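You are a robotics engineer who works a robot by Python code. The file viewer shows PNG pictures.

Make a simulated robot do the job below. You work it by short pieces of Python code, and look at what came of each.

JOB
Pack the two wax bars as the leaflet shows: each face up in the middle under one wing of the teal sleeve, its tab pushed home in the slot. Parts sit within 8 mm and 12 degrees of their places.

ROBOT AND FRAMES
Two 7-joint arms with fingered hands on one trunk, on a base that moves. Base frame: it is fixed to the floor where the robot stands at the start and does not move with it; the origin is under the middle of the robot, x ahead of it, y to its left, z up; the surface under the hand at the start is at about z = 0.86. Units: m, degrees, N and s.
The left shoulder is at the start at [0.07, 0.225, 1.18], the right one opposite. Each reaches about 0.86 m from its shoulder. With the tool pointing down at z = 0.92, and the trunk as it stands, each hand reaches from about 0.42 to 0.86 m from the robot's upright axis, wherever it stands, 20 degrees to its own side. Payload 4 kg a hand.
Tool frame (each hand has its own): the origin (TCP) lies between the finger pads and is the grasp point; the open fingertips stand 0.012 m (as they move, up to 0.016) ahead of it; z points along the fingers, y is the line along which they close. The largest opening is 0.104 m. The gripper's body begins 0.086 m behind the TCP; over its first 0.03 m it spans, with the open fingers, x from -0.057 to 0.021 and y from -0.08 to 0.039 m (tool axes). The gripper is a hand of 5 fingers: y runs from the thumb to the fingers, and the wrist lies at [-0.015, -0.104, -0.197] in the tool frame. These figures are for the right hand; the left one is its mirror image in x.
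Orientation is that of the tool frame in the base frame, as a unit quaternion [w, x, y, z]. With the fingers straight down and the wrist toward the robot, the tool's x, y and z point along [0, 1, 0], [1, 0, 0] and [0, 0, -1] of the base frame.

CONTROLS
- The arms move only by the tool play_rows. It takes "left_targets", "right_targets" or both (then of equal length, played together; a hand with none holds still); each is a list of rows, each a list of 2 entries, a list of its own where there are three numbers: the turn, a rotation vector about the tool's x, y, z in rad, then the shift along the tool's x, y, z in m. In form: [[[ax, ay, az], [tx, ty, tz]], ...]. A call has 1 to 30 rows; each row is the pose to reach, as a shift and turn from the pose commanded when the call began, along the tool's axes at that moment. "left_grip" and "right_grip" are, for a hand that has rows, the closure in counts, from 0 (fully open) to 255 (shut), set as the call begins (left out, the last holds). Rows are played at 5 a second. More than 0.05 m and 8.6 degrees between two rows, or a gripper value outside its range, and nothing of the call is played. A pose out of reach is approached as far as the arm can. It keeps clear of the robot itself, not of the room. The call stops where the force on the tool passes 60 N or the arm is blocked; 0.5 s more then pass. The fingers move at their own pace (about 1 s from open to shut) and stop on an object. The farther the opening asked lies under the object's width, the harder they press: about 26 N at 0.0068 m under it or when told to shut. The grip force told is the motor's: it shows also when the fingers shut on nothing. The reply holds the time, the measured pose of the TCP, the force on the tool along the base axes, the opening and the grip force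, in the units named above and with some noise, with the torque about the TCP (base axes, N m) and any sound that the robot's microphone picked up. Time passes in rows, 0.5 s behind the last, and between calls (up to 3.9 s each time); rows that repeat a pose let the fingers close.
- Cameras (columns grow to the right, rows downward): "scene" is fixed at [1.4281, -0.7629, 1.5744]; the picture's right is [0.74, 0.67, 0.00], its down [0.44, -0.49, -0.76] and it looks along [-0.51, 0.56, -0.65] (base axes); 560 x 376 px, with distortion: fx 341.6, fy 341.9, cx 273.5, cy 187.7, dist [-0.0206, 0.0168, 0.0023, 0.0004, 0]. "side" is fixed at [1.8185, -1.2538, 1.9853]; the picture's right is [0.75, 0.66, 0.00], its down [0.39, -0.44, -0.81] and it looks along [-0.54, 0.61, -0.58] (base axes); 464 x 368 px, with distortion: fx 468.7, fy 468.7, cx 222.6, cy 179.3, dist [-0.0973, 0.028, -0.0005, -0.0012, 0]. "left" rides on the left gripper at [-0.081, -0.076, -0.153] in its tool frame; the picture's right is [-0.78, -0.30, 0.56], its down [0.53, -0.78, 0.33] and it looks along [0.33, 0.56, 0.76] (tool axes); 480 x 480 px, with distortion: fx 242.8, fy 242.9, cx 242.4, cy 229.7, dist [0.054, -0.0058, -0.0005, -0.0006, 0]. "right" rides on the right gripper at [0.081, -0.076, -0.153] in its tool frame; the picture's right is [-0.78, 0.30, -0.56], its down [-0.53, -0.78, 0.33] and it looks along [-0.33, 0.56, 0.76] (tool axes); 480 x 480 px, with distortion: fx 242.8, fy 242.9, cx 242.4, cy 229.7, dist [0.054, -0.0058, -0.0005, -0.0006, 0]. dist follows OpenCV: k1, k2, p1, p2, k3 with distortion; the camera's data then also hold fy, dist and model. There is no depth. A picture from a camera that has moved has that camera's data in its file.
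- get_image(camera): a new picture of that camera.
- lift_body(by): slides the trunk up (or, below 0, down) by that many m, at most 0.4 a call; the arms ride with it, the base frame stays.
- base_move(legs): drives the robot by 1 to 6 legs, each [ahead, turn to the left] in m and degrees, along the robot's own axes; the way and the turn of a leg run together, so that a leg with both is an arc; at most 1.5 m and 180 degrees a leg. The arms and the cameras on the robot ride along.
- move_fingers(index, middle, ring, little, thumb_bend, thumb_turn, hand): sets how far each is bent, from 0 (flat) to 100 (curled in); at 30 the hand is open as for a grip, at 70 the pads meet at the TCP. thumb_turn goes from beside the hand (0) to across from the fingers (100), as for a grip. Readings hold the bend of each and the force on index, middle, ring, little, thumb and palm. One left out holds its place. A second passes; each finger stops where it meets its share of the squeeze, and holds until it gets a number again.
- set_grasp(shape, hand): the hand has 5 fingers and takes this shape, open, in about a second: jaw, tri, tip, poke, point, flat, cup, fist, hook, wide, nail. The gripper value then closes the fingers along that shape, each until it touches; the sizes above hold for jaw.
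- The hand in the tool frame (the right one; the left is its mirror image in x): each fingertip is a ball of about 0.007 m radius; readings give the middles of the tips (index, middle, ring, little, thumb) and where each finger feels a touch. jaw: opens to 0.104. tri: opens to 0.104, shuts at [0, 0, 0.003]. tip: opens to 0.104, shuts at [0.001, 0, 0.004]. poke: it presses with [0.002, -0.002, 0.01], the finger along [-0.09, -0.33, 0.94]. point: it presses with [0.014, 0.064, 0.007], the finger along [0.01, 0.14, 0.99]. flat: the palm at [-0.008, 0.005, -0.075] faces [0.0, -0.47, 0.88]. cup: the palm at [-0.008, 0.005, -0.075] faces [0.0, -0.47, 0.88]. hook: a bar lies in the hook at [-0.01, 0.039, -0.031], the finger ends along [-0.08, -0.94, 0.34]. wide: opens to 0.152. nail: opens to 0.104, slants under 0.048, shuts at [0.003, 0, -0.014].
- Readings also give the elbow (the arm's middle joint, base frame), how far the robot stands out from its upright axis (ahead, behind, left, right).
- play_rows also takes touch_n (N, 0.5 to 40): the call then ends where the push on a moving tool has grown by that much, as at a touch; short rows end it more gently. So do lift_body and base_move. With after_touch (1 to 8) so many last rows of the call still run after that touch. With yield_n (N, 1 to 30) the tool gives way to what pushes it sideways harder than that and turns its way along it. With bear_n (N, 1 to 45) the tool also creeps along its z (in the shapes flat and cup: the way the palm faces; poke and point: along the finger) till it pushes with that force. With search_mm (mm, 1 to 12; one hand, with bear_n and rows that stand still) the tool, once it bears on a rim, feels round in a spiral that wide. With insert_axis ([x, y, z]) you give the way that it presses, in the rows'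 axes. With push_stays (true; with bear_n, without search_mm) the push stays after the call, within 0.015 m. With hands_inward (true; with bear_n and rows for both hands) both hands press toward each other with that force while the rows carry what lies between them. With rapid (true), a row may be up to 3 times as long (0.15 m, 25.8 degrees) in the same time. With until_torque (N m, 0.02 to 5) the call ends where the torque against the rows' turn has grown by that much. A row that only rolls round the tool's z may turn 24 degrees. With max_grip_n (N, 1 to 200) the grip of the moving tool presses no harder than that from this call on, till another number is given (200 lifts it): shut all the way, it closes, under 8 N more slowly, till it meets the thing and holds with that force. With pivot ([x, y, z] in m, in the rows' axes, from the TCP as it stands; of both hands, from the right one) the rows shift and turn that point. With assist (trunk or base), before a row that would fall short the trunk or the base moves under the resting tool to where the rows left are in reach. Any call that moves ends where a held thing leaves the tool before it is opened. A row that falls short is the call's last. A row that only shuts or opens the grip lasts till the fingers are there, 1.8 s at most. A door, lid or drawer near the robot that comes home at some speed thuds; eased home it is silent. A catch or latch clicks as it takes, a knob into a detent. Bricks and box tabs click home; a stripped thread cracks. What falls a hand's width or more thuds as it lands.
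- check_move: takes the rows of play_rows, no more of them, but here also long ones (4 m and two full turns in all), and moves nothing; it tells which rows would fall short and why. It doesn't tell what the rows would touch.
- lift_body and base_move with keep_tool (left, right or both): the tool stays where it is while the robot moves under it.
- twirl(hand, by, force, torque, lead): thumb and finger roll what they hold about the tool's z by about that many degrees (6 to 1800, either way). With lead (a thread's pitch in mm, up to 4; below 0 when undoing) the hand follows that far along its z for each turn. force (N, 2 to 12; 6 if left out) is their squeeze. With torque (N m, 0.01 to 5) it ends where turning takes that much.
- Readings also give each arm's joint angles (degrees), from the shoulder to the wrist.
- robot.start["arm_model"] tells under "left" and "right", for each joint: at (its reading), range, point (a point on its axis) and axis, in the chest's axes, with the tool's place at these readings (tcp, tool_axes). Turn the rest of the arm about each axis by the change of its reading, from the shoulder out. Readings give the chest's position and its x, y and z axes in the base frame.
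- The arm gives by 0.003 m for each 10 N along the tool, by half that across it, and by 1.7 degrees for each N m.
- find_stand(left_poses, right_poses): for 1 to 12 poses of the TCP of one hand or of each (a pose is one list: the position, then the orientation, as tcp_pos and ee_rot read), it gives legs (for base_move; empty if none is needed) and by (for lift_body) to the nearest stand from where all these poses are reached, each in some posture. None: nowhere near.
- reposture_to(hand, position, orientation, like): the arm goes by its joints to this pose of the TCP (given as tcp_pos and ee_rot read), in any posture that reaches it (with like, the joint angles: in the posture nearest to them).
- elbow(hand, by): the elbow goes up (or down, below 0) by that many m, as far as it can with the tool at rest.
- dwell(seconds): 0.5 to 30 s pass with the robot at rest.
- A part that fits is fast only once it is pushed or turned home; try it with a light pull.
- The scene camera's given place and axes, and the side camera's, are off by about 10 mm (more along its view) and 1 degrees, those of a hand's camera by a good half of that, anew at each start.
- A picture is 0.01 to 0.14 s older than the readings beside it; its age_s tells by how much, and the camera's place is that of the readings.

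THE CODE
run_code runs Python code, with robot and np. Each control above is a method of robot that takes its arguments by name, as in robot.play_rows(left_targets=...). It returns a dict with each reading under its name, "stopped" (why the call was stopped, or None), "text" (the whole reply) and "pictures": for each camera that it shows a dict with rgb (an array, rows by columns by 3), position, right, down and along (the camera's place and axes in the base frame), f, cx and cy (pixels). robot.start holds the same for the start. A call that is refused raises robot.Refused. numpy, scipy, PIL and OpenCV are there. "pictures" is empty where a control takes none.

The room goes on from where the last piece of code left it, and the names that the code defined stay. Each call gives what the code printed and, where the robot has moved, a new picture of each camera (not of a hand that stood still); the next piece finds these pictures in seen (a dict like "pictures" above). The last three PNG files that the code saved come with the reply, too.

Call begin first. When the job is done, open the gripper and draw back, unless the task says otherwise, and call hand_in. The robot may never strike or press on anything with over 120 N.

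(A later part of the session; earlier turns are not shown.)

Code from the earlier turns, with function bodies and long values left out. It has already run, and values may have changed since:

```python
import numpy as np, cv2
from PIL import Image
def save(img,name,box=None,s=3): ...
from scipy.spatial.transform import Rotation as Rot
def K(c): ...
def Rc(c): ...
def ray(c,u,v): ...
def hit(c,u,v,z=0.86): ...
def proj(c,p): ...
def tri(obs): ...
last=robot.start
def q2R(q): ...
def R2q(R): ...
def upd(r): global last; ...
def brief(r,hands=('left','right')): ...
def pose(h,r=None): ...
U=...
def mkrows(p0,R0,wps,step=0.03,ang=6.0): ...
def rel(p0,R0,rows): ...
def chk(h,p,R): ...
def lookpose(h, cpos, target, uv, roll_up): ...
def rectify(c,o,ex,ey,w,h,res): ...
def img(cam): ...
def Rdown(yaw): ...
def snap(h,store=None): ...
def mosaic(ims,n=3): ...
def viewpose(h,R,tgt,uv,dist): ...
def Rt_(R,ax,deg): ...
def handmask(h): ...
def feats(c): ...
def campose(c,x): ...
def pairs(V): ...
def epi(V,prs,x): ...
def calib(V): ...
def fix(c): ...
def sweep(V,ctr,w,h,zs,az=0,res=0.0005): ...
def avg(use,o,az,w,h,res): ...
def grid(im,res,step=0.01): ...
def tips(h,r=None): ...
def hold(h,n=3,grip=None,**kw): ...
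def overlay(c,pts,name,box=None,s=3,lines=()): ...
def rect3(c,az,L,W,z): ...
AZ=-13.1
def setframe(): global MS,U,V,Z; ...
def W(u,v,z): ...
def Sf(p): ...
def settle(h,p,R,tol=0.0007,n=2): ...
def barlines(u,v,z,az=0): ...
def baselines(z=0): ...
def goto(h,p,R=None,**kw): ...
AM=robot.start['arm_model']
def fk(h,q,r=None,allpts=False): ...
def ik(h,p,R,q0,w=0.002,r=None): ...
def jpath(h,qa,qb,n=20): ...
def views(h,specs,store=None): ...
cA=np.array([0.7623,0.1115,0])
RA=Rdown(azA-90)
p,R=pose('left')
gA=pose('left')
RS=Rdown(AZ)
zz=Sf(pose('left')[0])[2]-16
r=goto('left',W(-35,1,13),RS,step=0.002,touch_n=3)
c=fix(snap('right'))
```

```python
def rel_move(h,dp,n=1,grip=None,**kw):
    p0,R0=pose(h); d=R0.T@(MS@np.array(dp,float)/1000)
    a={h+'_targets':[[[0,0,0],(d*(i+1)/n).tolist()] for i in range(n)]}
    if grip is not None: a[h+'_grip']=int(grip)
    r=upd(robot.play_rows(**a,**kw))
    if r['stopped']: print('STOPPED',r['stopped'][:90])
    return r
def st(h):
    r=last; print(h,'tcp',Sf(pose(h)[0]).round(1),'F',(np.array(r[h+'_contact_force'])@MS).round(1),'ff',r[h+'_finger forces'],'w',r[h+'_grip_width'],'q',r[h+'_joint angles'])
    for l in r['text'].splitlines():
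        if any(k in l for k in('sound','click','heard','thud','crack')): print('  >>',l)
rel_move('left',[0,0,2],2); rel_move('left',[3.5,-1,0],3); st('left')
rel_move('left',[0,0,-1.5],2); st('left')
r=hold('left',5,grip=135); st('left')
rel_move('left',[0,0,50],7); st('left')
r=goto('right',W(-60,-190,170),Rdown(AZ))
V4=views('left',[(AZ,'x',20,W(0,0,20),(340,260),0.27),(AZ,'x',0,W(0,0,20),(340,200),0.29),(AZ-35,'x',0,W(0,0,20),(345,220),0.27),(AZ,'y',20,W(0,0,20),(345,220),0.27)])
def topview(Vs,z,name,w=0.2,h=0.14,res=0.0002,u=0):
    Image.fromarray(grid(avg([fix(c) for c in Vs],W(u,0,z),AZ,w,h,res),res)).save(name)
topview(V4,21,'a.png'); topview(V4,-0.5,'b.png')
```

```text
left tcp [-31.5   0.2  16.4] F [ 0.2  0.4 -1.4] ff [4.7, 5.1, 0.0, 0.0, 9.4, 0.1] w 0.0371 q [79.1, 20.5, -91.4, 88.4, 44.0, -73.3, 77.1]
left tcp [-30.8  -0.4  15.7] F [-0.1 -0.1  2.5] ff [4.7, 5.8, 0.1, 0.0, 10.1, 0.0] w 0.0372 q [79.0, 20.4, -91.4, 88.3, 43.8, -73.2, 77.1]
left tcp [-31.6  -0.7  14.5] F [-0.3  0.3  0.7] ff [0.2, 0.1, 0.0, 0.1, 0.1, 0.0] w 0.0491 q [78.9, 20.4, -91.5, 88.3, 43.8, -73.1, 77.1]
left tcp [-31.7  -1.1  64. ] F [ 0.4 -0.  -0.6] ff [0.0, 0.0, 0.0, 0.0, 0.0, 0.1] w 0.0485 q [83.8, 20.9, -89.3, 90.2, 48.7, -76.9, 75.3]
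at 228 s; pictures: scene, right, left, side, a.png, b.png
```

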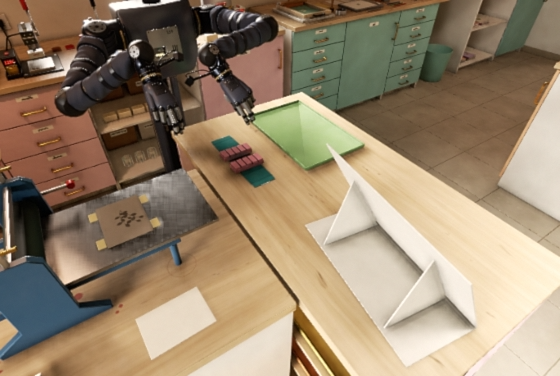

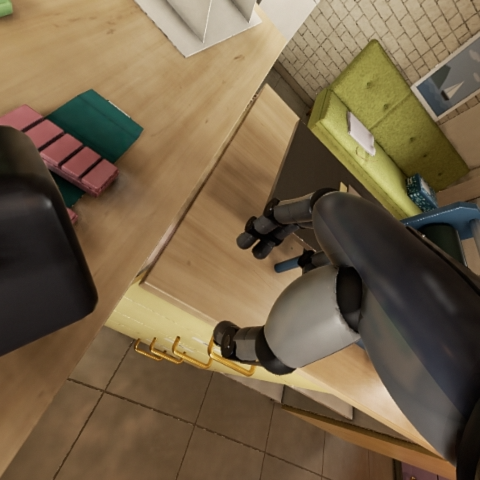

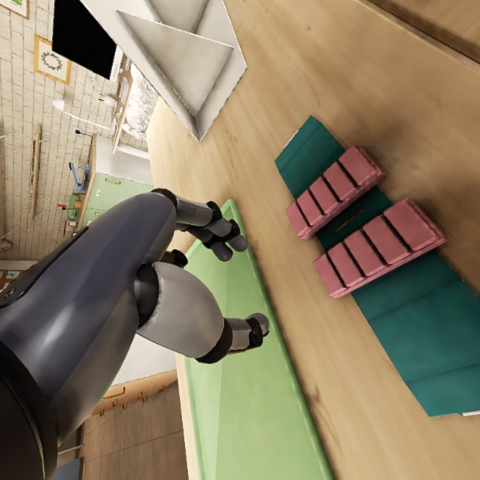

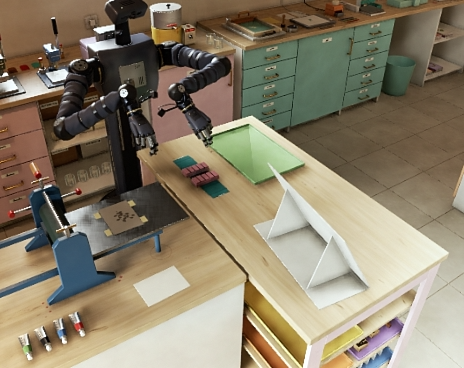

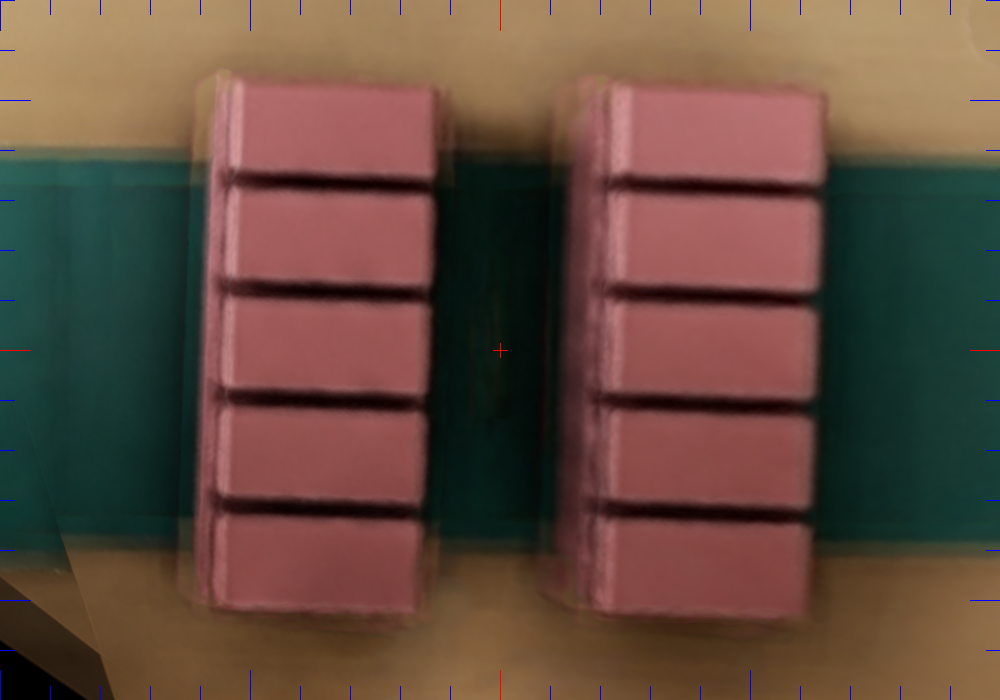

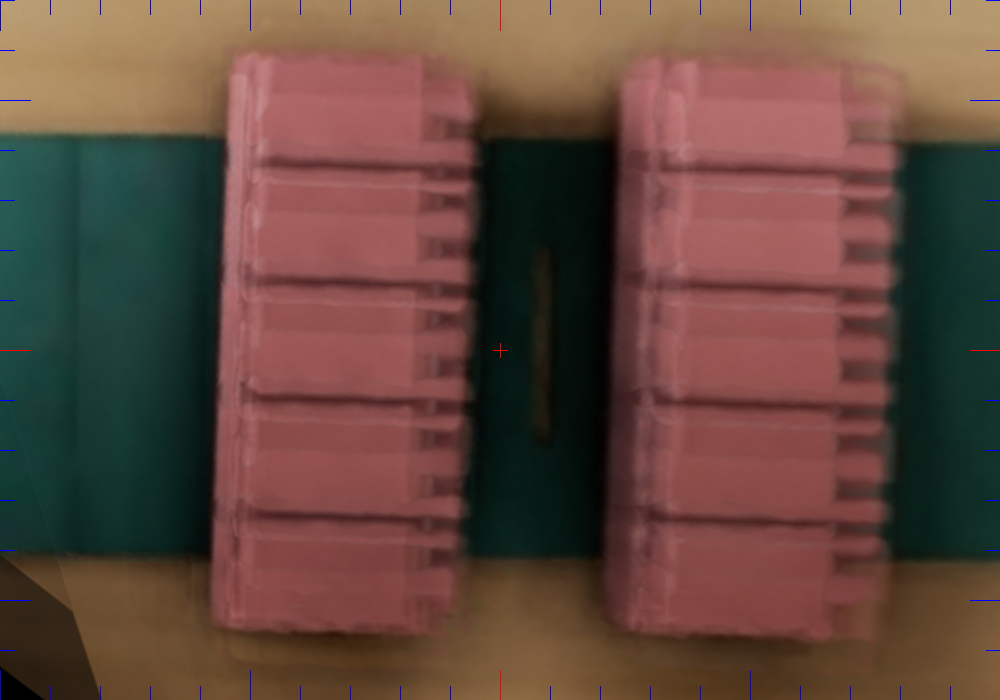

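```python
r=goto('left',W(-110,60,120),Rdown(AZ))
r=upd(robot.set_grasp(shape='nail',hand='left'))
# right camera looking at the left hand from the right side
tg=W(-110,60,135)
cp=tg-V*0.17+Z*0.06-U*0.03
for up in ([0,0,1],U+Z*0.6,-U*0.5+Z):
    p,R=lookpose('right',cp,tg,(110,150),up); print(Sf(p),R.T@MS,chk('right',p,R)[:120])
for g in (0,100,140,170,200,230,255):
    r=hold('left',5,grip=g); print(g,r['left_grip_width'],r['left_fingertips'][0],r['left_fingertips'][1],r['left_fingertips'][4],r['left_bend'])
r=hold('left',5,grip=170)
```

```text
[-32.6134 -14.0587  72.4872] [[-0.764   0.5121  0.3925]
 [ 0.6448  0.6276  0.4363]
 [-0.0229  0.5864 -0.8097]] every row is in reach
right fingertips at the last pose, as now bent (base frame): [[0.668, -0.114, 0.946], [0.678, -0.1
[-141.0052   -7.8628   35.8994] [[ 0.0585  0.5276  0.8475]
 [ 0.9036  0.3329 -0.2697]
 [-0.4244  0.7815 -0.4573]] every row is in reach
right fingertips at the last pose, as now bent (base frame): [[0.575, -0.096, 0.891], [0.572, -0.1
[ -3.4967  -2.0021 121.1807] [[-0.9211  0.3874 -0.0392]
 [ 0.2889  0.7475  0.5982]
 [ 0.2611  0.5396 -0.8004]] every row is in reach
right fingertips at the last pose, as now bent (base frame): [[0.688, -0.103, 0.997], [0.701, -0.1
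0 0.0969 [-0.0006, 0.0576, 0.0025] [0.0095, -0.0038, -0.0468] [0.0002, -0.0593, 0.0017] [30.0, 93.0, 95.0, 96.0, 35.0, 97.0]
100 0.0629 [-0.0001, 0.0398, -0.0026] [0.0095, -0.0038, -0.0468] [0.0001, -0.0395, -0.0028] [48.0, 93.0, 95.0, 96.0, 39.0, 100.0]
140 0.0482 [-0.0007, 0.0309, -0.0134] [0.009, -0.0044, -0.0467] [-0.0011, -0.032, -0.0137] [61.0, 93.0, 95.0, 96.0, 39.0, 100.0]
170 0.0354 [-0.0019, 0.0251, -0.014] [0.009, -0.0044, -0.0467] [-0.0013, -0.026, -0.0156] [67.0, 93.0, 95.0, 97.0, 47.0, 100.0]
200 0.0224 [-0.0035, 0.0181, -0.014] [0.009, -0.0044, -0.0467] [-0.0017, -0.0199, -0.0152] [72.0, 93.0, 95.0, 96.0, 50.0, 100.0]
230 0.011 [-0.004, 0.0135, -0.0148] [0.009, -0.0044, -0.0467] [-0.0024, -0.0131, -0.0155] [74.0, 93.0, 95.0, 96.0, 50.0, 100.0]
255 0.0001 [-0.0035, 0.0037, -0.0148] [0.0079, -0.004, -0.0532] [-0.0022, -0.0067, -0.0164] [77.0, 98.0, 99.0, 100.0, 50.0, 100.0]
at 245 s; pictures: scene, left, side
```

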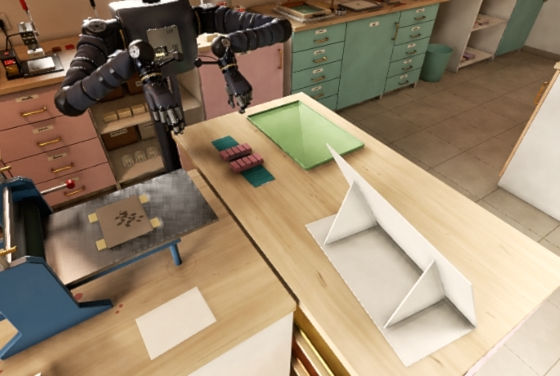

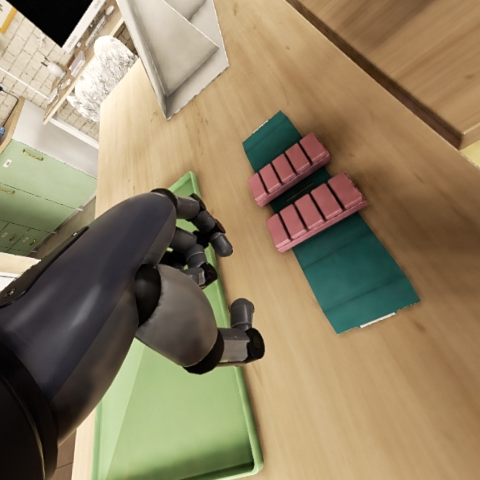

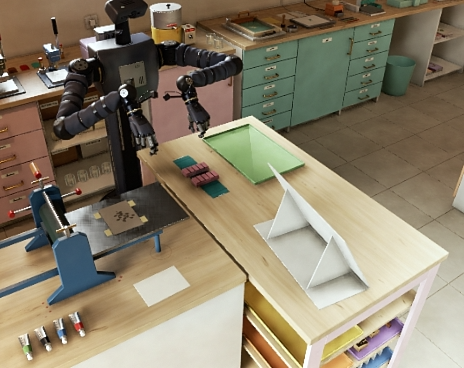

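```python
r=goto('left',W(-90,90,190),Rdown(AZ))
tg=W(-90,90,205)
cp=tg-V*0.19+Z*0.02-U*0.03
p,R=lookpose('right',cp,tg,(110,150),-U*0.5+Z); print(Sf(p),chk('right',p,R)[:300])
r=goto('right',p,R); upd(robot.dwell(seconds=0.5)); st('right')
def sideview(c,u,v,z,name=None,w=0.16,h=0.12,res=0.0002,pts=(),lines=()):
    im=grid(rectify(c,W(u,v,z),U,Z,w,h,res),res); H_,W_=im.shape[:2]
    f=lambda s:(int(round(W_/2+(s[0]-u)/1000/res)),int(round(H_/2-(s[-1]-z)/1000/res)))
    for q in pts: cv2.circle(im,f(Sf(q)),int(0.007/res),(255,255,0),1,cv2.LINE_AA)
    for l in lines: cv2.polylines(im,[np.array([f(s) for s in l],np.int32)],False,(255,0,0),1,cv2.LINE_AA)
    if name: Image.fromarray(im).save(name)
    return im
ims=[]
for g in (100,140,190,255):
    hold('left',5,grip=g); c=fix(snap('right')); s=Sf(pose('left')[0])
    ims.append(sideview(c,s[0],s[1],s[2]+30,None,0.14,0.11,0.0002,tips('left')[[0,4]]))
Image.fromarray(mosaic(ims,2)).save('a.png')
```

```text
[ 15.7579  23.4916 179.5508] every row is in reach
right fingertips at the last pose, as now bent (base frame): [[0.711, -0.087, 1.062], [0.724, -0.097, 1.062], [0.697, -0.165, 1.068], [0.703, -0.177, 1.071], [0.689, -0.129, 1.009]]
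right tcp [ 16.   24.2 178.6] F [ 0.2  0.3 -0.4] ff [0.0, 0.1, 0.0, 0.0, 0.0, 0.0] w 0.0559 q [54.0, 14.2, -36.7, 71.6, 101.2, -45.6, -52.6]
at 257 s; pictures: scene, right, left, side, a.png
```

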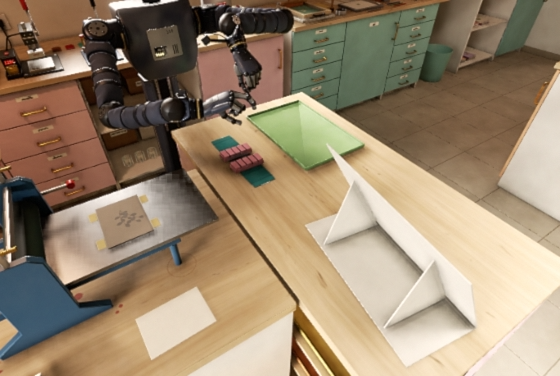

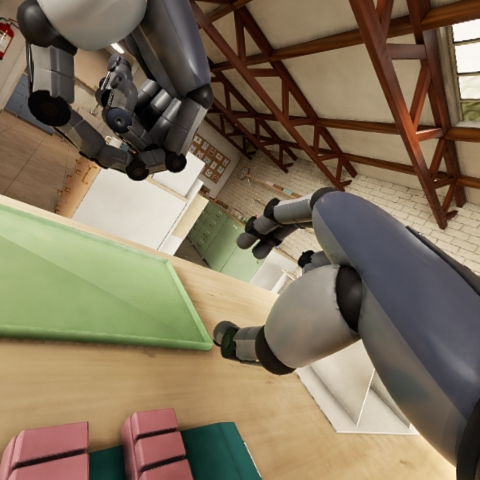

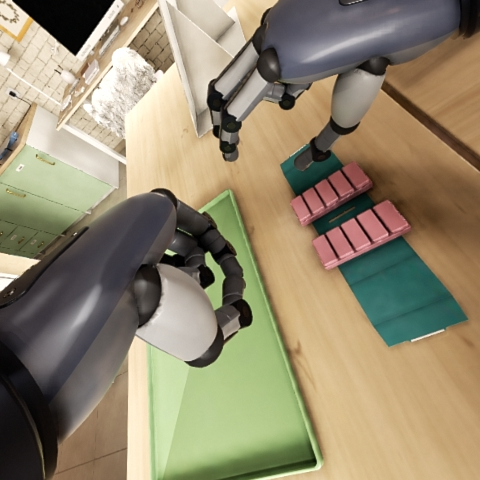

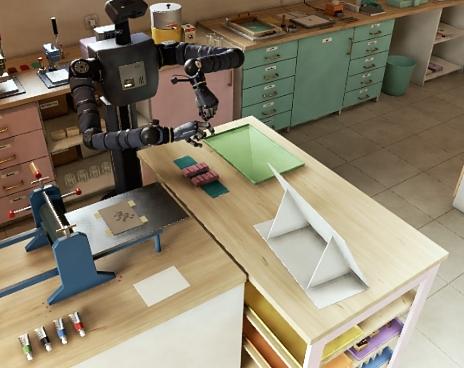

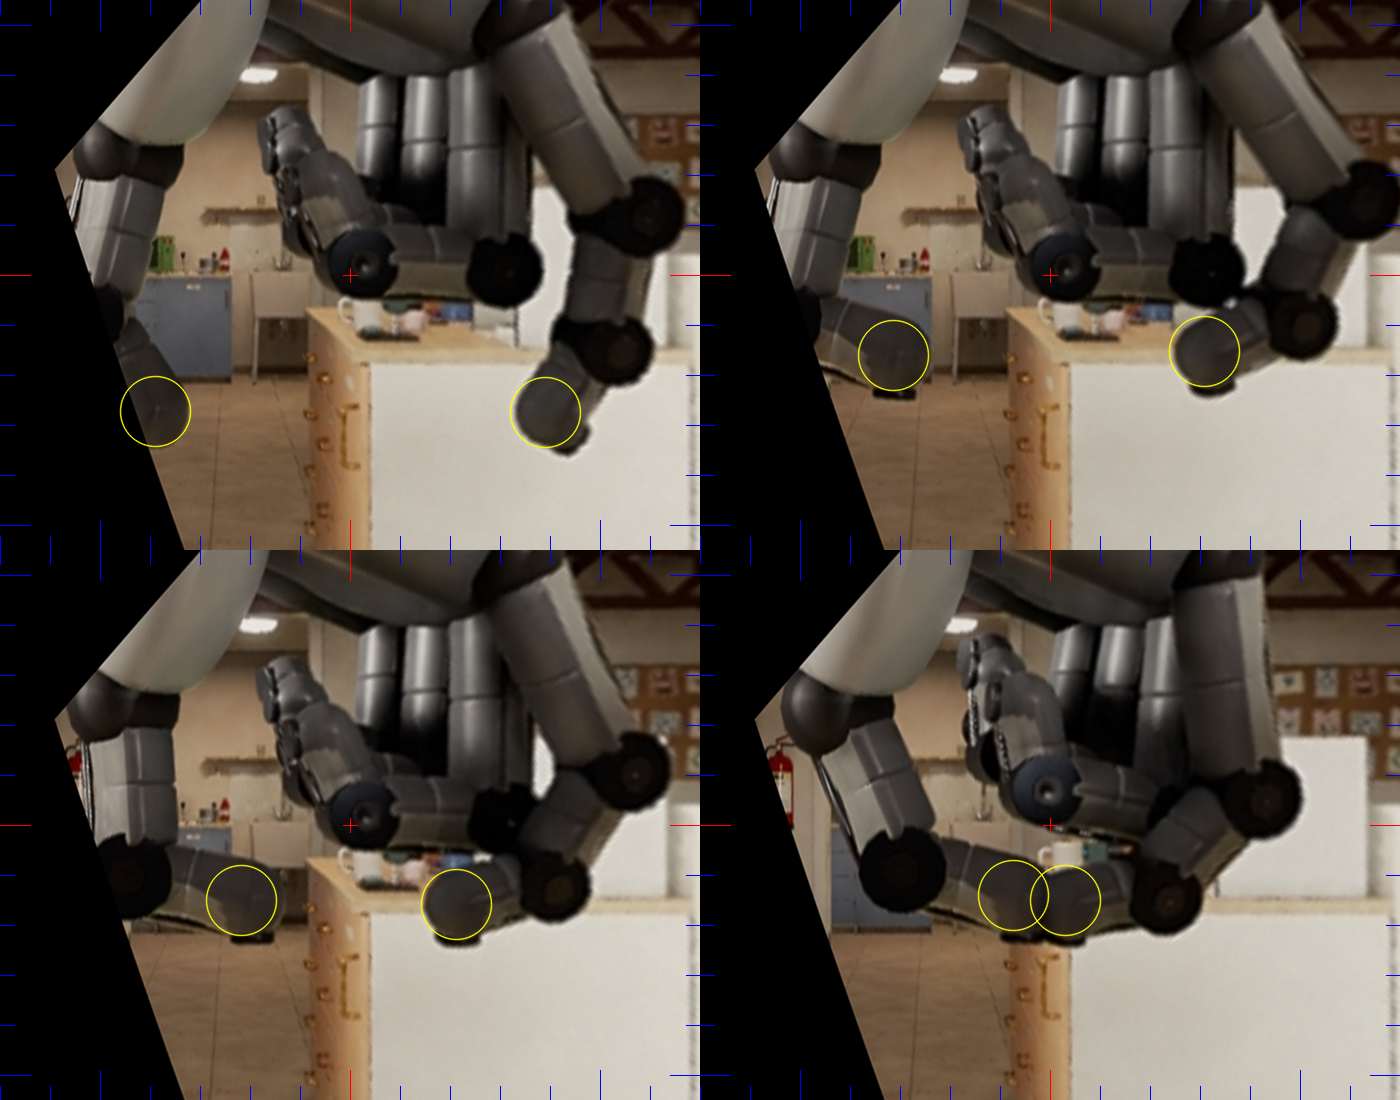

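```python
def spheres(h,p,R,q=None,shape='open'):
    s=1 if h=='right' else -1
    L=[(-0.015,0.015,-0.085,0.04),(-0.015,-0.025,-0.115,0.04),(-0.015,-0.07,-0.16,0.04),(-0.015,-0.104,-0.197,0.045),(0.088,-0.087,-0.168,0.032),(0.04,-0.095,-0.18,0.02),(0,-0.042,-0.06,0.018)]
    if shape=='fist': L+=[(0.0,0.02,-0.035,0.024),(-0.035,0.02,-0.04,0.024),(0.01,-0.025,-0.03,0.016)]
    else: L+=[(0,0.05,-0.045,0.02),(-0.035,0.03,-0.045,0.024),(0,0.04,-0.005,0.016),(0,-0.04,-0.008,0.018)]
    L=np.array(L); L[:,0]*=s; out=np.c_[p+L[:,:3]@R.T,L[:,3]]
    if q is not None:
        pts=fk(h,q,allpts=True)[2]; e,w=pts[3],pts[5]
        out=np.vstack([out]+[np.r_[e+(w-e)*t,0.05] for t in np.linspace(0,1,6)])
    return out
def envclear(sp):
    s=Sf(sp[:,:3]); r=sp[:,3]*1000; top=np.full(len(s),-400.)
    top[(s[:,0]>-300-r)]=0
    top[(s[:,1]<-175+r)&(s[:,0]>-90-r)]=60
    top[(s[:,1]<-440+r)&(s[:,0]>-170-r)]=230
    top[(abs(s[:,1])<55+r)&(abs(s[:,0])<66+r)]=28
    top[(s[:,1]>130-r)&(s[:,0]>-300-r)]=12
    return (s[:,2]-r-top).min()
def pairclear(a,b): return ((np.linalg.norm(a[:,None,:3]-b[None,:,:3],axis=2)-a[:,None,3]-b[None,:,3]).min())*1000
def planview(h,tg,cps,other=None,n=150,shape='fist',minenv=25,seed=0):
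    rng=np.random.default_rng(seed); q0=np.array(last[h+'_joint angles']); rg=np.array(AM[h]['range']); res=[]; Rcur=pose(h)[1]
    cand=[]
    for k in range(n*20):
        cp=cps[rng.integers(len(cps))]; uv=[(120,140),(110,240),(110,340),(190,110),(160,180)][rng.integers(5)]
        if h=='left': uv=(484-uv[0],uv[1])
        up=rng.normal(size=3); p,R=lookpose(h,cp,tg,uv,up/np.linalg.norm(up))
        sp=spheres(h,p,R,None,shape)
        if envclear(sp)<minenv or (other is not None and pairclear(sp,other)<25): continue
        cand.append((cp,uv,p,R))
        if len(cand)>=n: break
    for cp,uv,p,R in cand:
        q,e,ea=ik(h,p,R,q0,w=0.02)
        if e>1 or ea>0.5 or q[1]>80: continue
        sp=spheres(h,p,R,q,shape); ec=envclear(sp); oc=pairclear(sp,other) if other is not None else 99
        mg=np.minimum(q-rg[:,0],rg[:,1]-q).min()
        if ec<minenv or oc<25: continue
        res.append((min(ec,50)+min(oc,60)+min(mg,25)*1.5-0.25*np.degrees(np.linalg.norm(Rot.from_matrix(Rcur.T@R).as_rotvec())),p,R,q,uv,Sf(cp),ec,oc,mg))
    res.sort(key=lambda t:-t[0])
    for t in res[:4]: print(round(t[0]),'tcp',Sf(t[1]).round(),'q',t[3].round(),t[4],'cam',t[5].round(),'env',round(t[6]),'oth',round(t[7]),'mg',round(t[8]))
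    return res
r=goto('left',W(-140,60,150),Rdown(AZ))
r=upd(robot.set_grasp(shape='fist',hand='right'))
pL=W(-142,0,0); qL,_,_=ik('left',pL,RS,last['left_joint angles'],w=0.02); oth=spheres('left',pL,RS,qL)
res=planview('right',W(-135,0,15),[W(u,v,z) for u in(-150,-120,-90) for v in(-150,-180,-210) for z in(60,80,100)],oth,n=80)
```

```text
127 tcp [-29. -65.  88.] q [  43.   26.  -33.   82.  103.  -59. -101.] (120, 140) cam [-150. -210.  100.] env 59 oth 51 mg 49
125 tcp [-21. -79.  56.] q [ 44.  26. -36.  76. 103. -58. -87.] (120, 140) cam [-150. -210.  100.] env 36 oth 63 mg 49
124 tcp [-12. -61.  56.] q [ 50.  20. -36.  64. 106. -68. -96.] (120, 140) cam [-120. -210.  100.] env 36 oth 59 mg 43
112 tcp [-22. -46.  62.] q [ 46.  24. -40.  79.  98. -55. -89.] (120, 140) cam [-150. -180.  100.] env 45 oth 40 mg 47
at 260 s; pictures: scene, right, left, side
```

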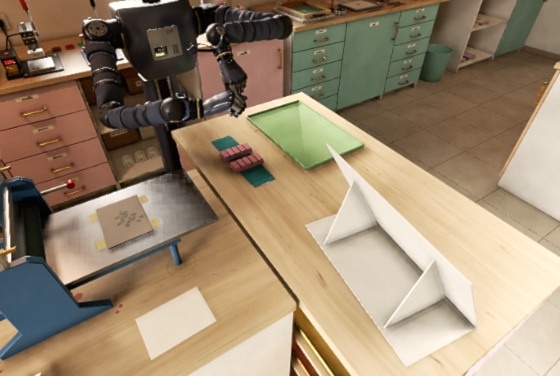

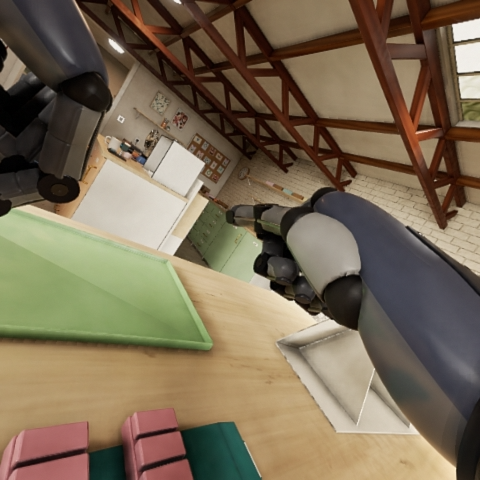

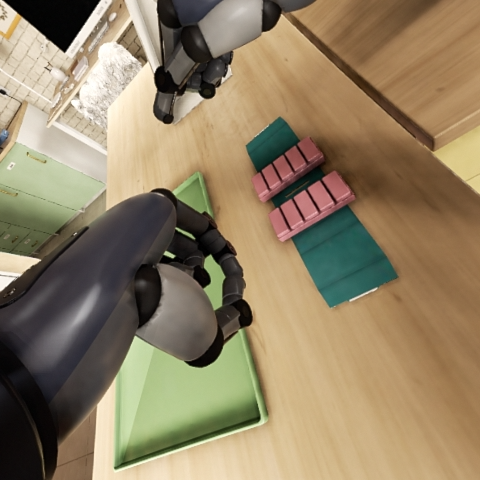

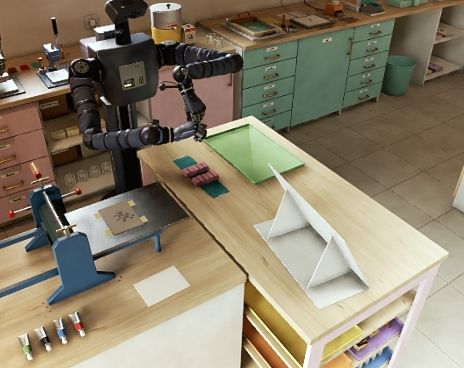

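```python
pv,Rv=res[0][1],res[0][2]
r=goto('right',pv+Z*0.06,Rv); print(Sf(r['right_elbow']))
r=goto('right',pv,Rv,step=0.01,touch_n=8); print(Sf(r['right_elbow'])); st('right')
r=hold('left',5,grip=147); st('left'); print(r['left_fingertips'])
r=goto('left',W(-144,0,40),RS)
r=goto('left',W(-144,0,8),RS,step=0.008); upd(robot.dwell(seconds=0.5)); st('left')
r=goto('left',W(-144,0,-10),RS,step=0.002,touch_n=2); st('left'); print(r.get('left_touch'),Sf(tips('left')[[0,4]]))
c=fix(snap('right')); sideview(c,-130,0,20,'a.png',0.16,0.1,0.00015,tips('left')[[0,4]],[[(-163,0),(-136,0),(-85,0)]])
```

```text
[-353.0844 -386.0743  121.9   ]
[-367.5238 -376.0871   99.3   ]
right tcp [-28.7 -62.7  87.1] F [ 0.3  0.5 -0.1] ff [0.1, 0.0, 0.0, 0.0, 0.1, 0.0] w 0.0 q [42.9, 25.1, -33.1, 81.1, 102.7, -59.1, -100.6]
left tcp [-141.4   59.8  149.9] F [-0.2  0.8  1.3] ff [0.0, 0.0, 0.1, 0.0, 0.1, 0.0] w 0.0439 q [89.8, 35.9, -82.7, 119.6, 56.7, -92.0, 81.9]
[[-0.0011, 0.0293, -0.0135], [0.0091, -0.004, -0.0474], [0.0248, -0.0069, -0.0553], [0.0359, -0.0081, -0.0629], [-0.0014, -0.0298, -0.016]]
left tcp [-144.2   -0.1    7. ] F [ 0.3  0.5 -0.2] ff [0.0, 0.0, 0.0, 0.1, 0.1, 0.0] w 0.0439 q [75.7, 24.8, -94.4, 111.6, 36.8, -85.8, 92.3]
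STOPPED stopped in row 9 (left hand): the force on the tool changed by as much as was asked; the commanded pose now lies on the row's line, as far along as the tool got
left tcp [-142.8    1.4   -4.7] F [0.2 0.1 1.7] ff [1.7, 0.0, 0.0, 0.1, 0.1, 0.0] w 0.044 q [75.3, 24.7, -96.0, 110.8, 35.6, -84.3, 93.2]
[[-0.0048, 0.0257, -0.0056], None, None, None, None] [[-113.545     0.3397    8.8472]
 [-172.6482   -0.0765   11.2551]]
at 272 s; pictures: scene, right, left, side, a.png
```

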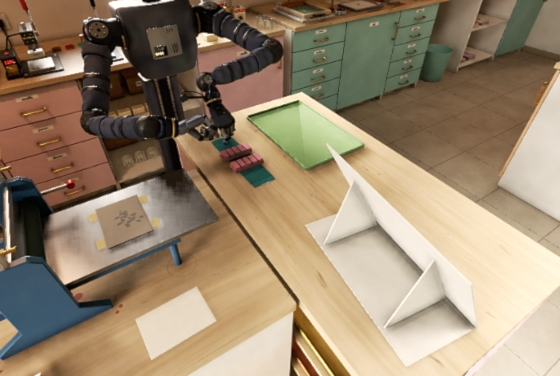

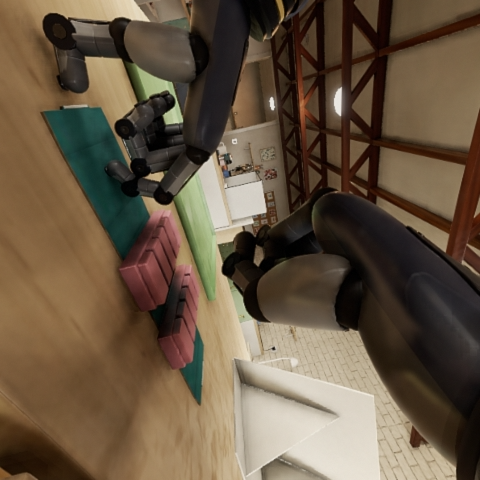

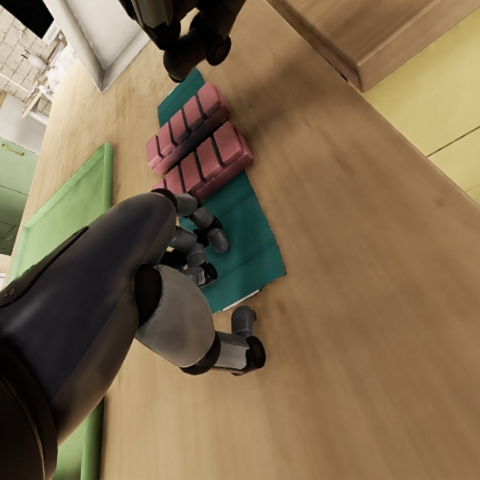

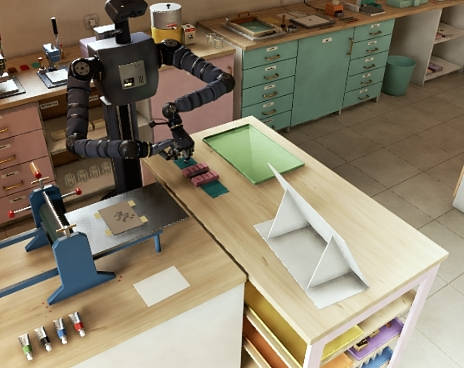

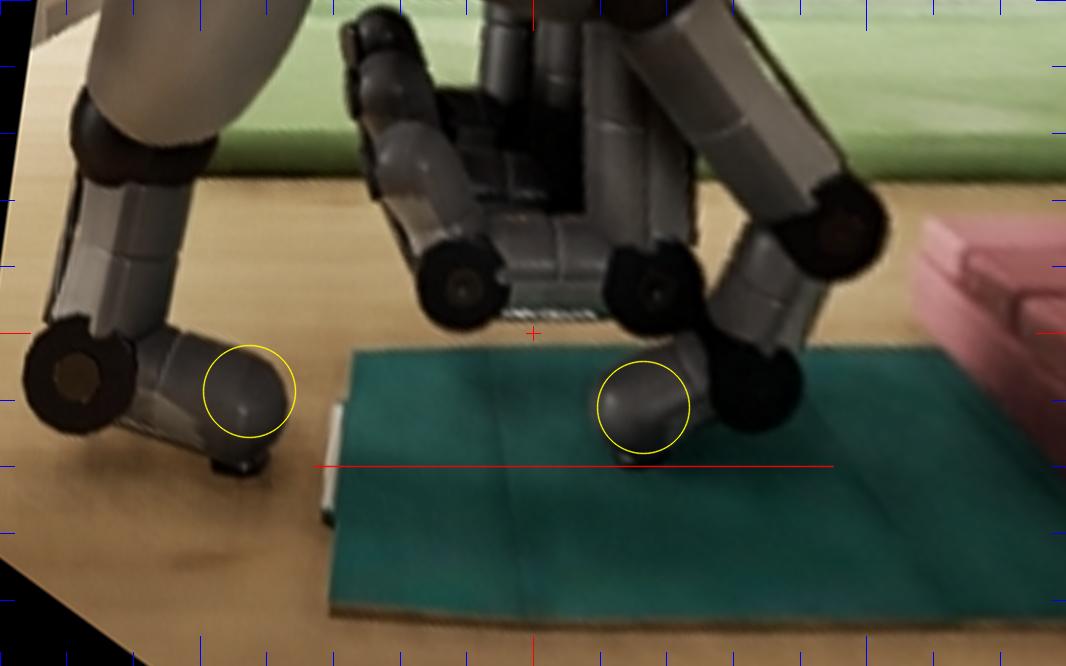

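```python
def RV(deg): return Rot.from_rotvec(V*np.radians(deg)).as_matrix()
def turn_about(h,piv,deg,dp=(0,0,0),n=None,grip=None,**kw):
    p0,R0=pose(h); piv=np.array(piv); n=n or max(1,int(np.ceil(abs(deg)/3))); rows=[]
    for i in range(1,n+1):
        Q=RV(deg*i/n); rows.append((piv+Q@(p0-piv)+MS@np.array(dp,float)/1000*i/n,Q@R0))
    a={h+'_targets':rel(p0,R0,rows)}
    if grip is not None: a[h+'_grip']=int(grip)
    r=upd(robot.play_rows(**a,**kw))
    if r['stopped']: print('STOPPED',r['stopped'][:90])
    return r
def pitch(h):
    z=pose(h)[1][:,2]@MS; return round(np.degrees(np.arctan2(-z[0],-z[2])),1)
def tp(h): print('  tips',Sf(tips(h)[[0,4]]).round(1).tolist(),'pitch',pitch(h),'touch',last.get(h+'_touch'))
turn_about('left',W(-113,0,1),-3.5,n=3); st('left'); tp('left')
r=hold('left',5,bear_n=4); st('left'); tp('left')
ims=[]
def shot(u=-130,z=20,v=0,w=0.11,h=0.07,res=0.00016,cam='right',hand='left',lines=()):
    c=fix(snap(cam)); ims.append(sideview(c,u,v,z,None,w,h,res,tips(hand)[[0,4]],lines)); return c
shot()
Image.fromarray(mosaic(ims,1)).save('a.png')
```

```text
left tcp [-144.8   -0.4   -5.6] F [-0.7  0.5  3.3] ff [1.2, 0.0, 0.0, 0.0, 2.3, 0.1] w 0.043 q [74.7, 24.7, -97.2, 112.1, 31.3, -84.9, 94.9]
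  tips [[-117.2, -1.5, 8.4], [-175.5, -1.7, 8.6]] pitch -3.4 touch [[-0.0035, 0.0257, -0.0051], None, None, None, [0.0019, -0.0277, -0.0065]]
left tcp [-144.9   -0.3   -6.1] F [-1.3  1.1  3. ] ff [0.4, 0.1, 0.0, 0.0, 2.6, 0.0] w 0.044 q [74.7, 24.7, -97.1, 112.2, 31.4, -85.0, 94.9]
  tips [[-117.0, -1.4, 9.5], [-174.4, -0.8, 7.1]] pitch -3.3 touch [[-0.0054, 0.0252, -0.0066], None, None, None, [0.0018, -0.0314, -0.0072]]
at 274 s; pictures: scene, left, side, a.png
```

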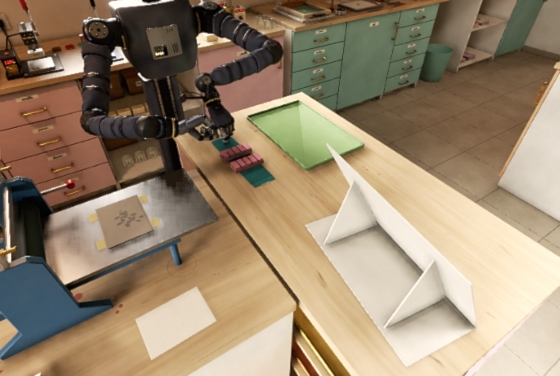

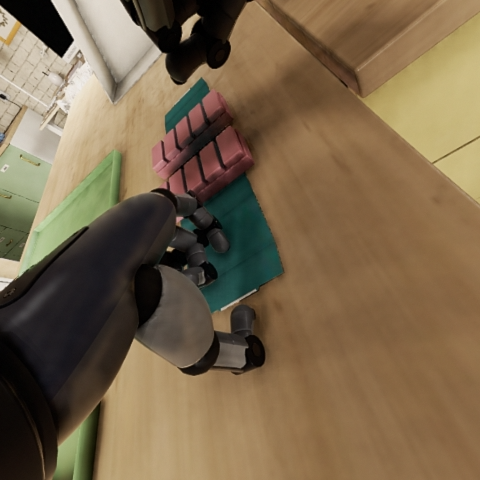

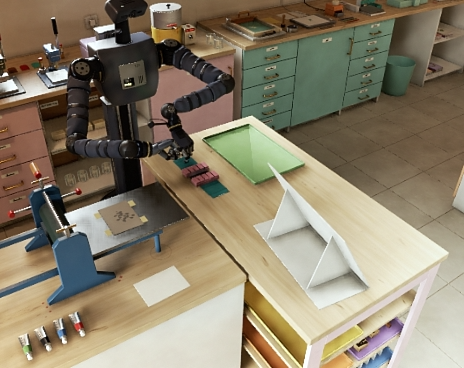

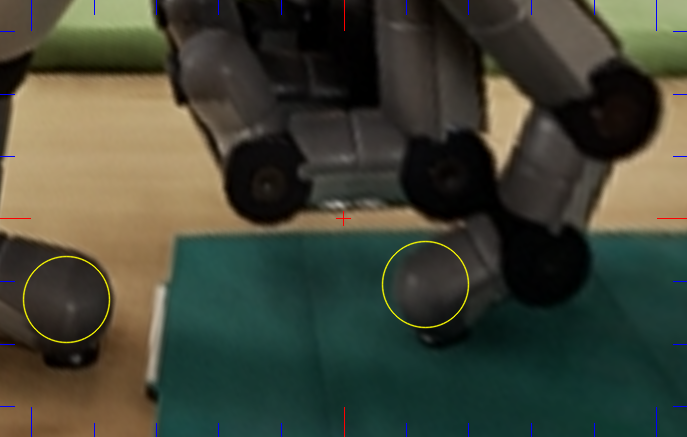

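```python
ims=[]
r=rel_move('left',[4,0,0],4,grip=165,bear_n=4,max_grip_n=5); st('left'); tp('left'); shot(u=-140)
r=rel_move('left',[3,0,0],4,grip=180,bear_n=4,max_grip_n=5); st('left'); tp('left'); shot(u=-140)
Image.fromarray(mosaic(ims,2)).save('a.png')
```

```text
left tcp [-139.5    0.7   -6.2] F [0.1 1.4 2.6] ff [1.0, 0.0, 0.0, 0.0, 2.4, 0.0] w 0.0373 q [74.6, 24.8, -97.0, 111.5, 31.5, -84.4, 94.4]
  tips [[-115.5, -1.6, 8.9], [-165.9, -0.6, 8.3]] pitch -3.3 touch [[-0.0062, 0.0215, -0.0071], None, None, None, [0.0018, -0.0281, -0.0081]]
STOPPED stopped in row 4 (left hand): the held thing left the tool; the commanded pose is now the 
left tcp [-139.     0.1   -6.2] F [0.  0.3 2.8] ff [1.8, 0.0, 0.0, 0.0, 0.7, 0.0] w 0.0315 q [74.6, 24.6, -96.9, 111.3, 31.5, -84.4, 94.3]
  tips [[-117.7, -1.6, 9.0], [-161.8, -1.6, 7.4]] pitch -3.3 touch [[-0.0058, 0.0189, -0.0072], None, None, None, [0.0019, -0.0244, -0.0068]]
at 277 s; pictures: scene, left, side, a.png
```

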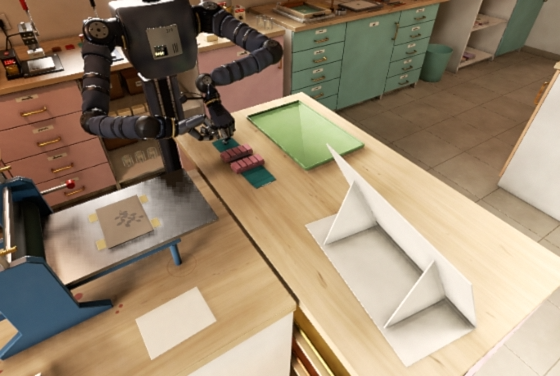

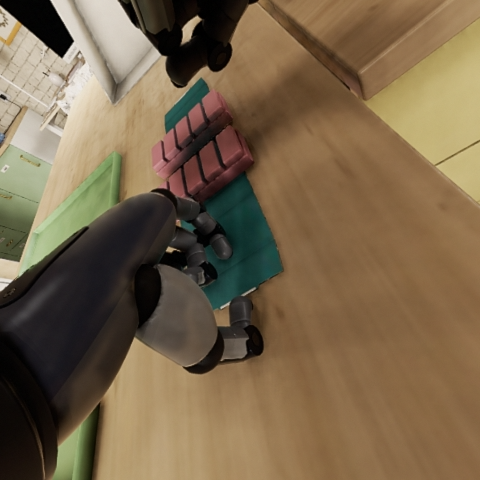

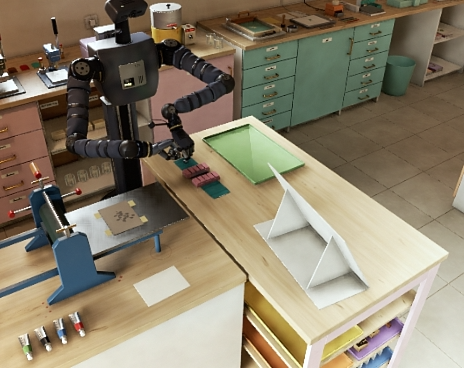

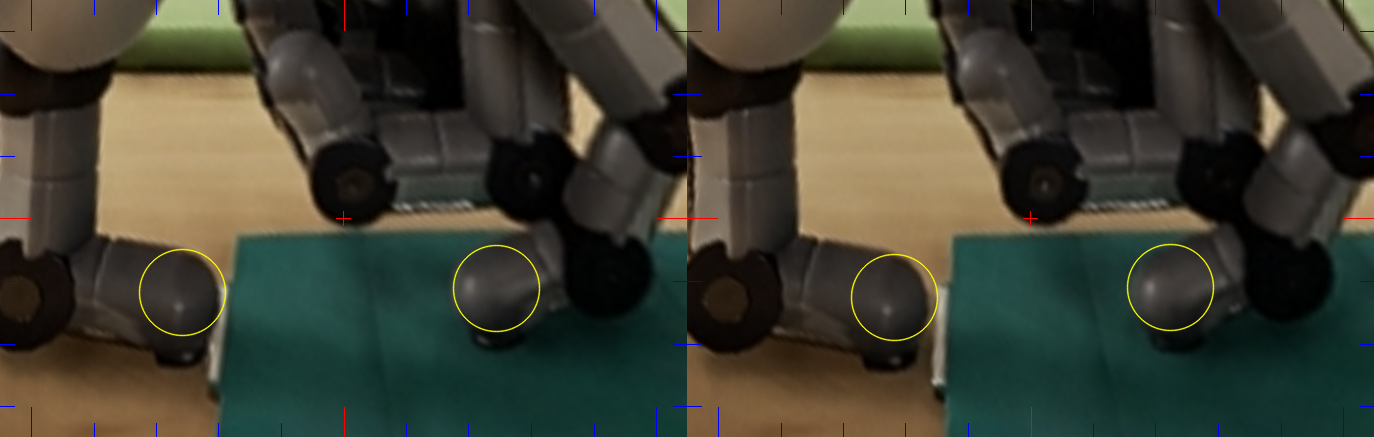

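```python
ims=[]
turn_about('left',W(-118,0,1),0.8,n=2)
r=hold('left',6,bear_n=9); st('left'); tp('left')
r=hold('left',5,grip=194,max_grip_n=6); st('left'); tp('left'); shot(u=-140)
turn_about('left',W(-121,0,1),7,n=5); st('left'); tp('left'); shot(u=-140)
Image.fromarray(mosaic(ims,2)).save('a.png')
```

```text
left tcp [-138.7    0.5   -6.1] F [-0.5  1.6  9.4] ff [7.9, 0.0, 0.0, 0.0, 1.7, 0.1] w 0.0309 q [74.5, 24.6, -96.5, 110.6, 32.1, -83.9, 93.7]
  tips [[-117.0, -1.8, 9.8], [-163.2, -1.0, 7.9]] pitch -2.9 touch [[-0.006, 0.018, -0.0071], None, None, None, [0.0003, -0.0252, -0.0069]]
left tcp [-139.3    0.2   -8.4] F [-2.4  0.6  5.7] ff [3.6, 0.1, 0.1, 0.0, 3.3, 0.0] w 0.0226 q [74.4, 24.6, -96.6, 110.7, 32.3, -83.9, 93.6]
  tips [[-124.4, -3.1, 8.4], [-158.6, -2.9, 6.3]] pitch -2.6 touch [[-0.0061, 0.0157, -0.0086], None, None, None, [0.0002, -0.0192, -0.0083]]
STOPPED stopped in row 5 (left hand): the held thing left the tool; the commanded pose is now the 
left tcp [-139.8   -1.8   -4.5] F [-1.5 -0.9  3.2] ff [3.5, 0.0, 0.1, 0.1, 0.1, 0.0] w 0.0248 q [74.9, 24.7, -94.2, 108.6, 38.7, -82.8, 90.0]
  tips [[-120.0, -5.2, 8.8], [-160.0, -4.2, 11.3]] pitch 2.4 touch [[-0.005, 0.0212, -0.0068], None, None, None, None]
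at 283 s; pictures: scene, left, side, a.png
```

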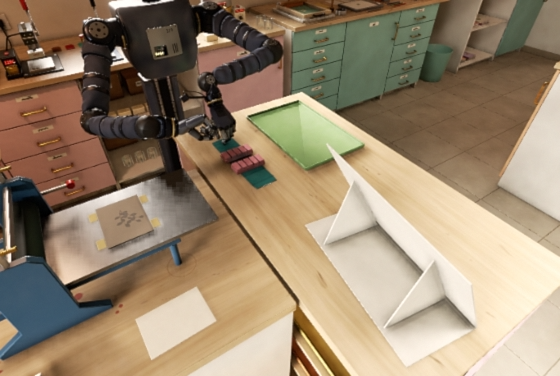

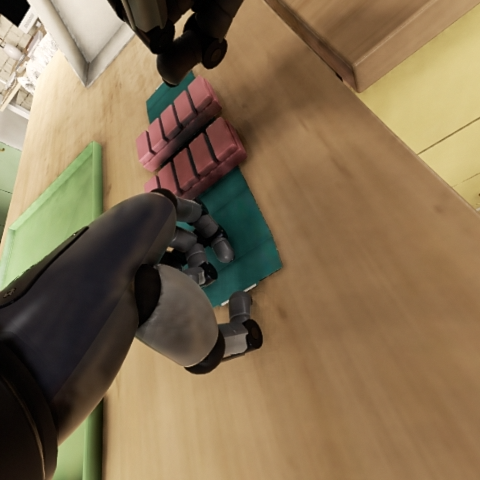

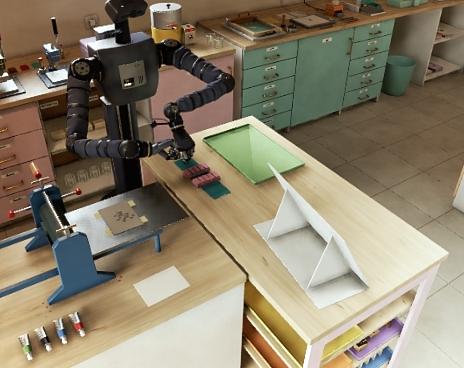

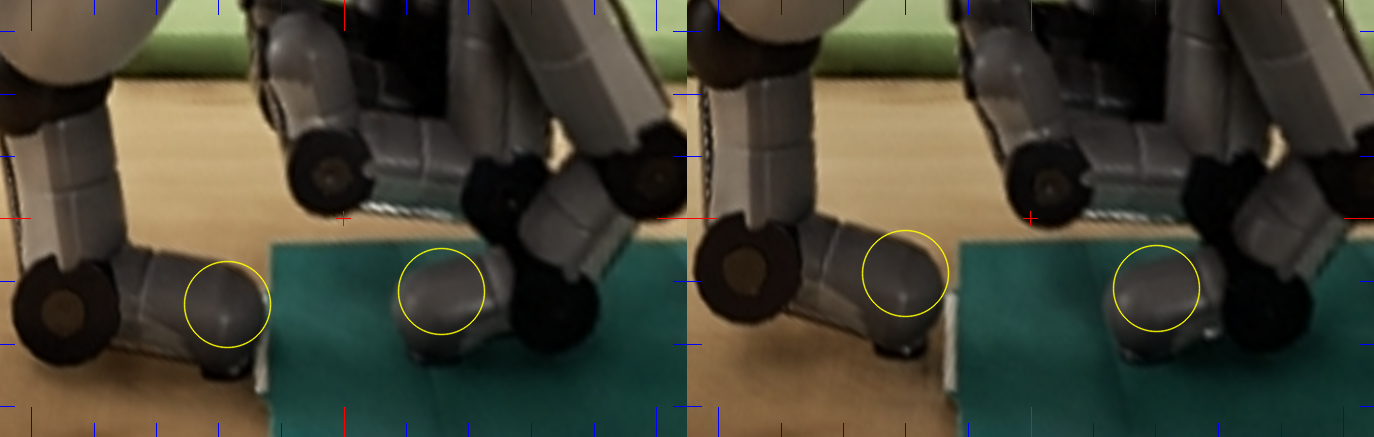

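```python
rel_move('left',[-3,0,14],4)
r=hold('left',5,grip=114,max_grip_n=12)
r=goto('left',W(-135,0,22),RS,step=0.01)
r=upd(robot.move_fingers(hand='left',index=95)); print(r['left_fingertips'],r['left_bend'])
ims=[]; c=shot(u=-150,w=0.11,h=0.07); 
Image.fromarray(mosaic(ims,1)).save('a.png')
cl=snap('left'); topview([cl],0.5,'b.png',w=0.26,h=0.14,res=0.00025,u=-50)
topview([snap('right')],0.5,'c.png',w=0.4,h=0.14,res=0.0003,u=0)
```

```text
[[-0.0067, 0.0183, -0.01], [0.0092, -0.004, -0.0471], [0.0249, -0.0064, -0.0545], [0.036, -0.0074, -0.0617], [0.0003, -0.0368, -0.0084]] [71.0, 93.0, 95.0, 96.0, 38.0, 100.0]
at 288 s; pictures: scene, left, side, a.png, b.png, c.png
```

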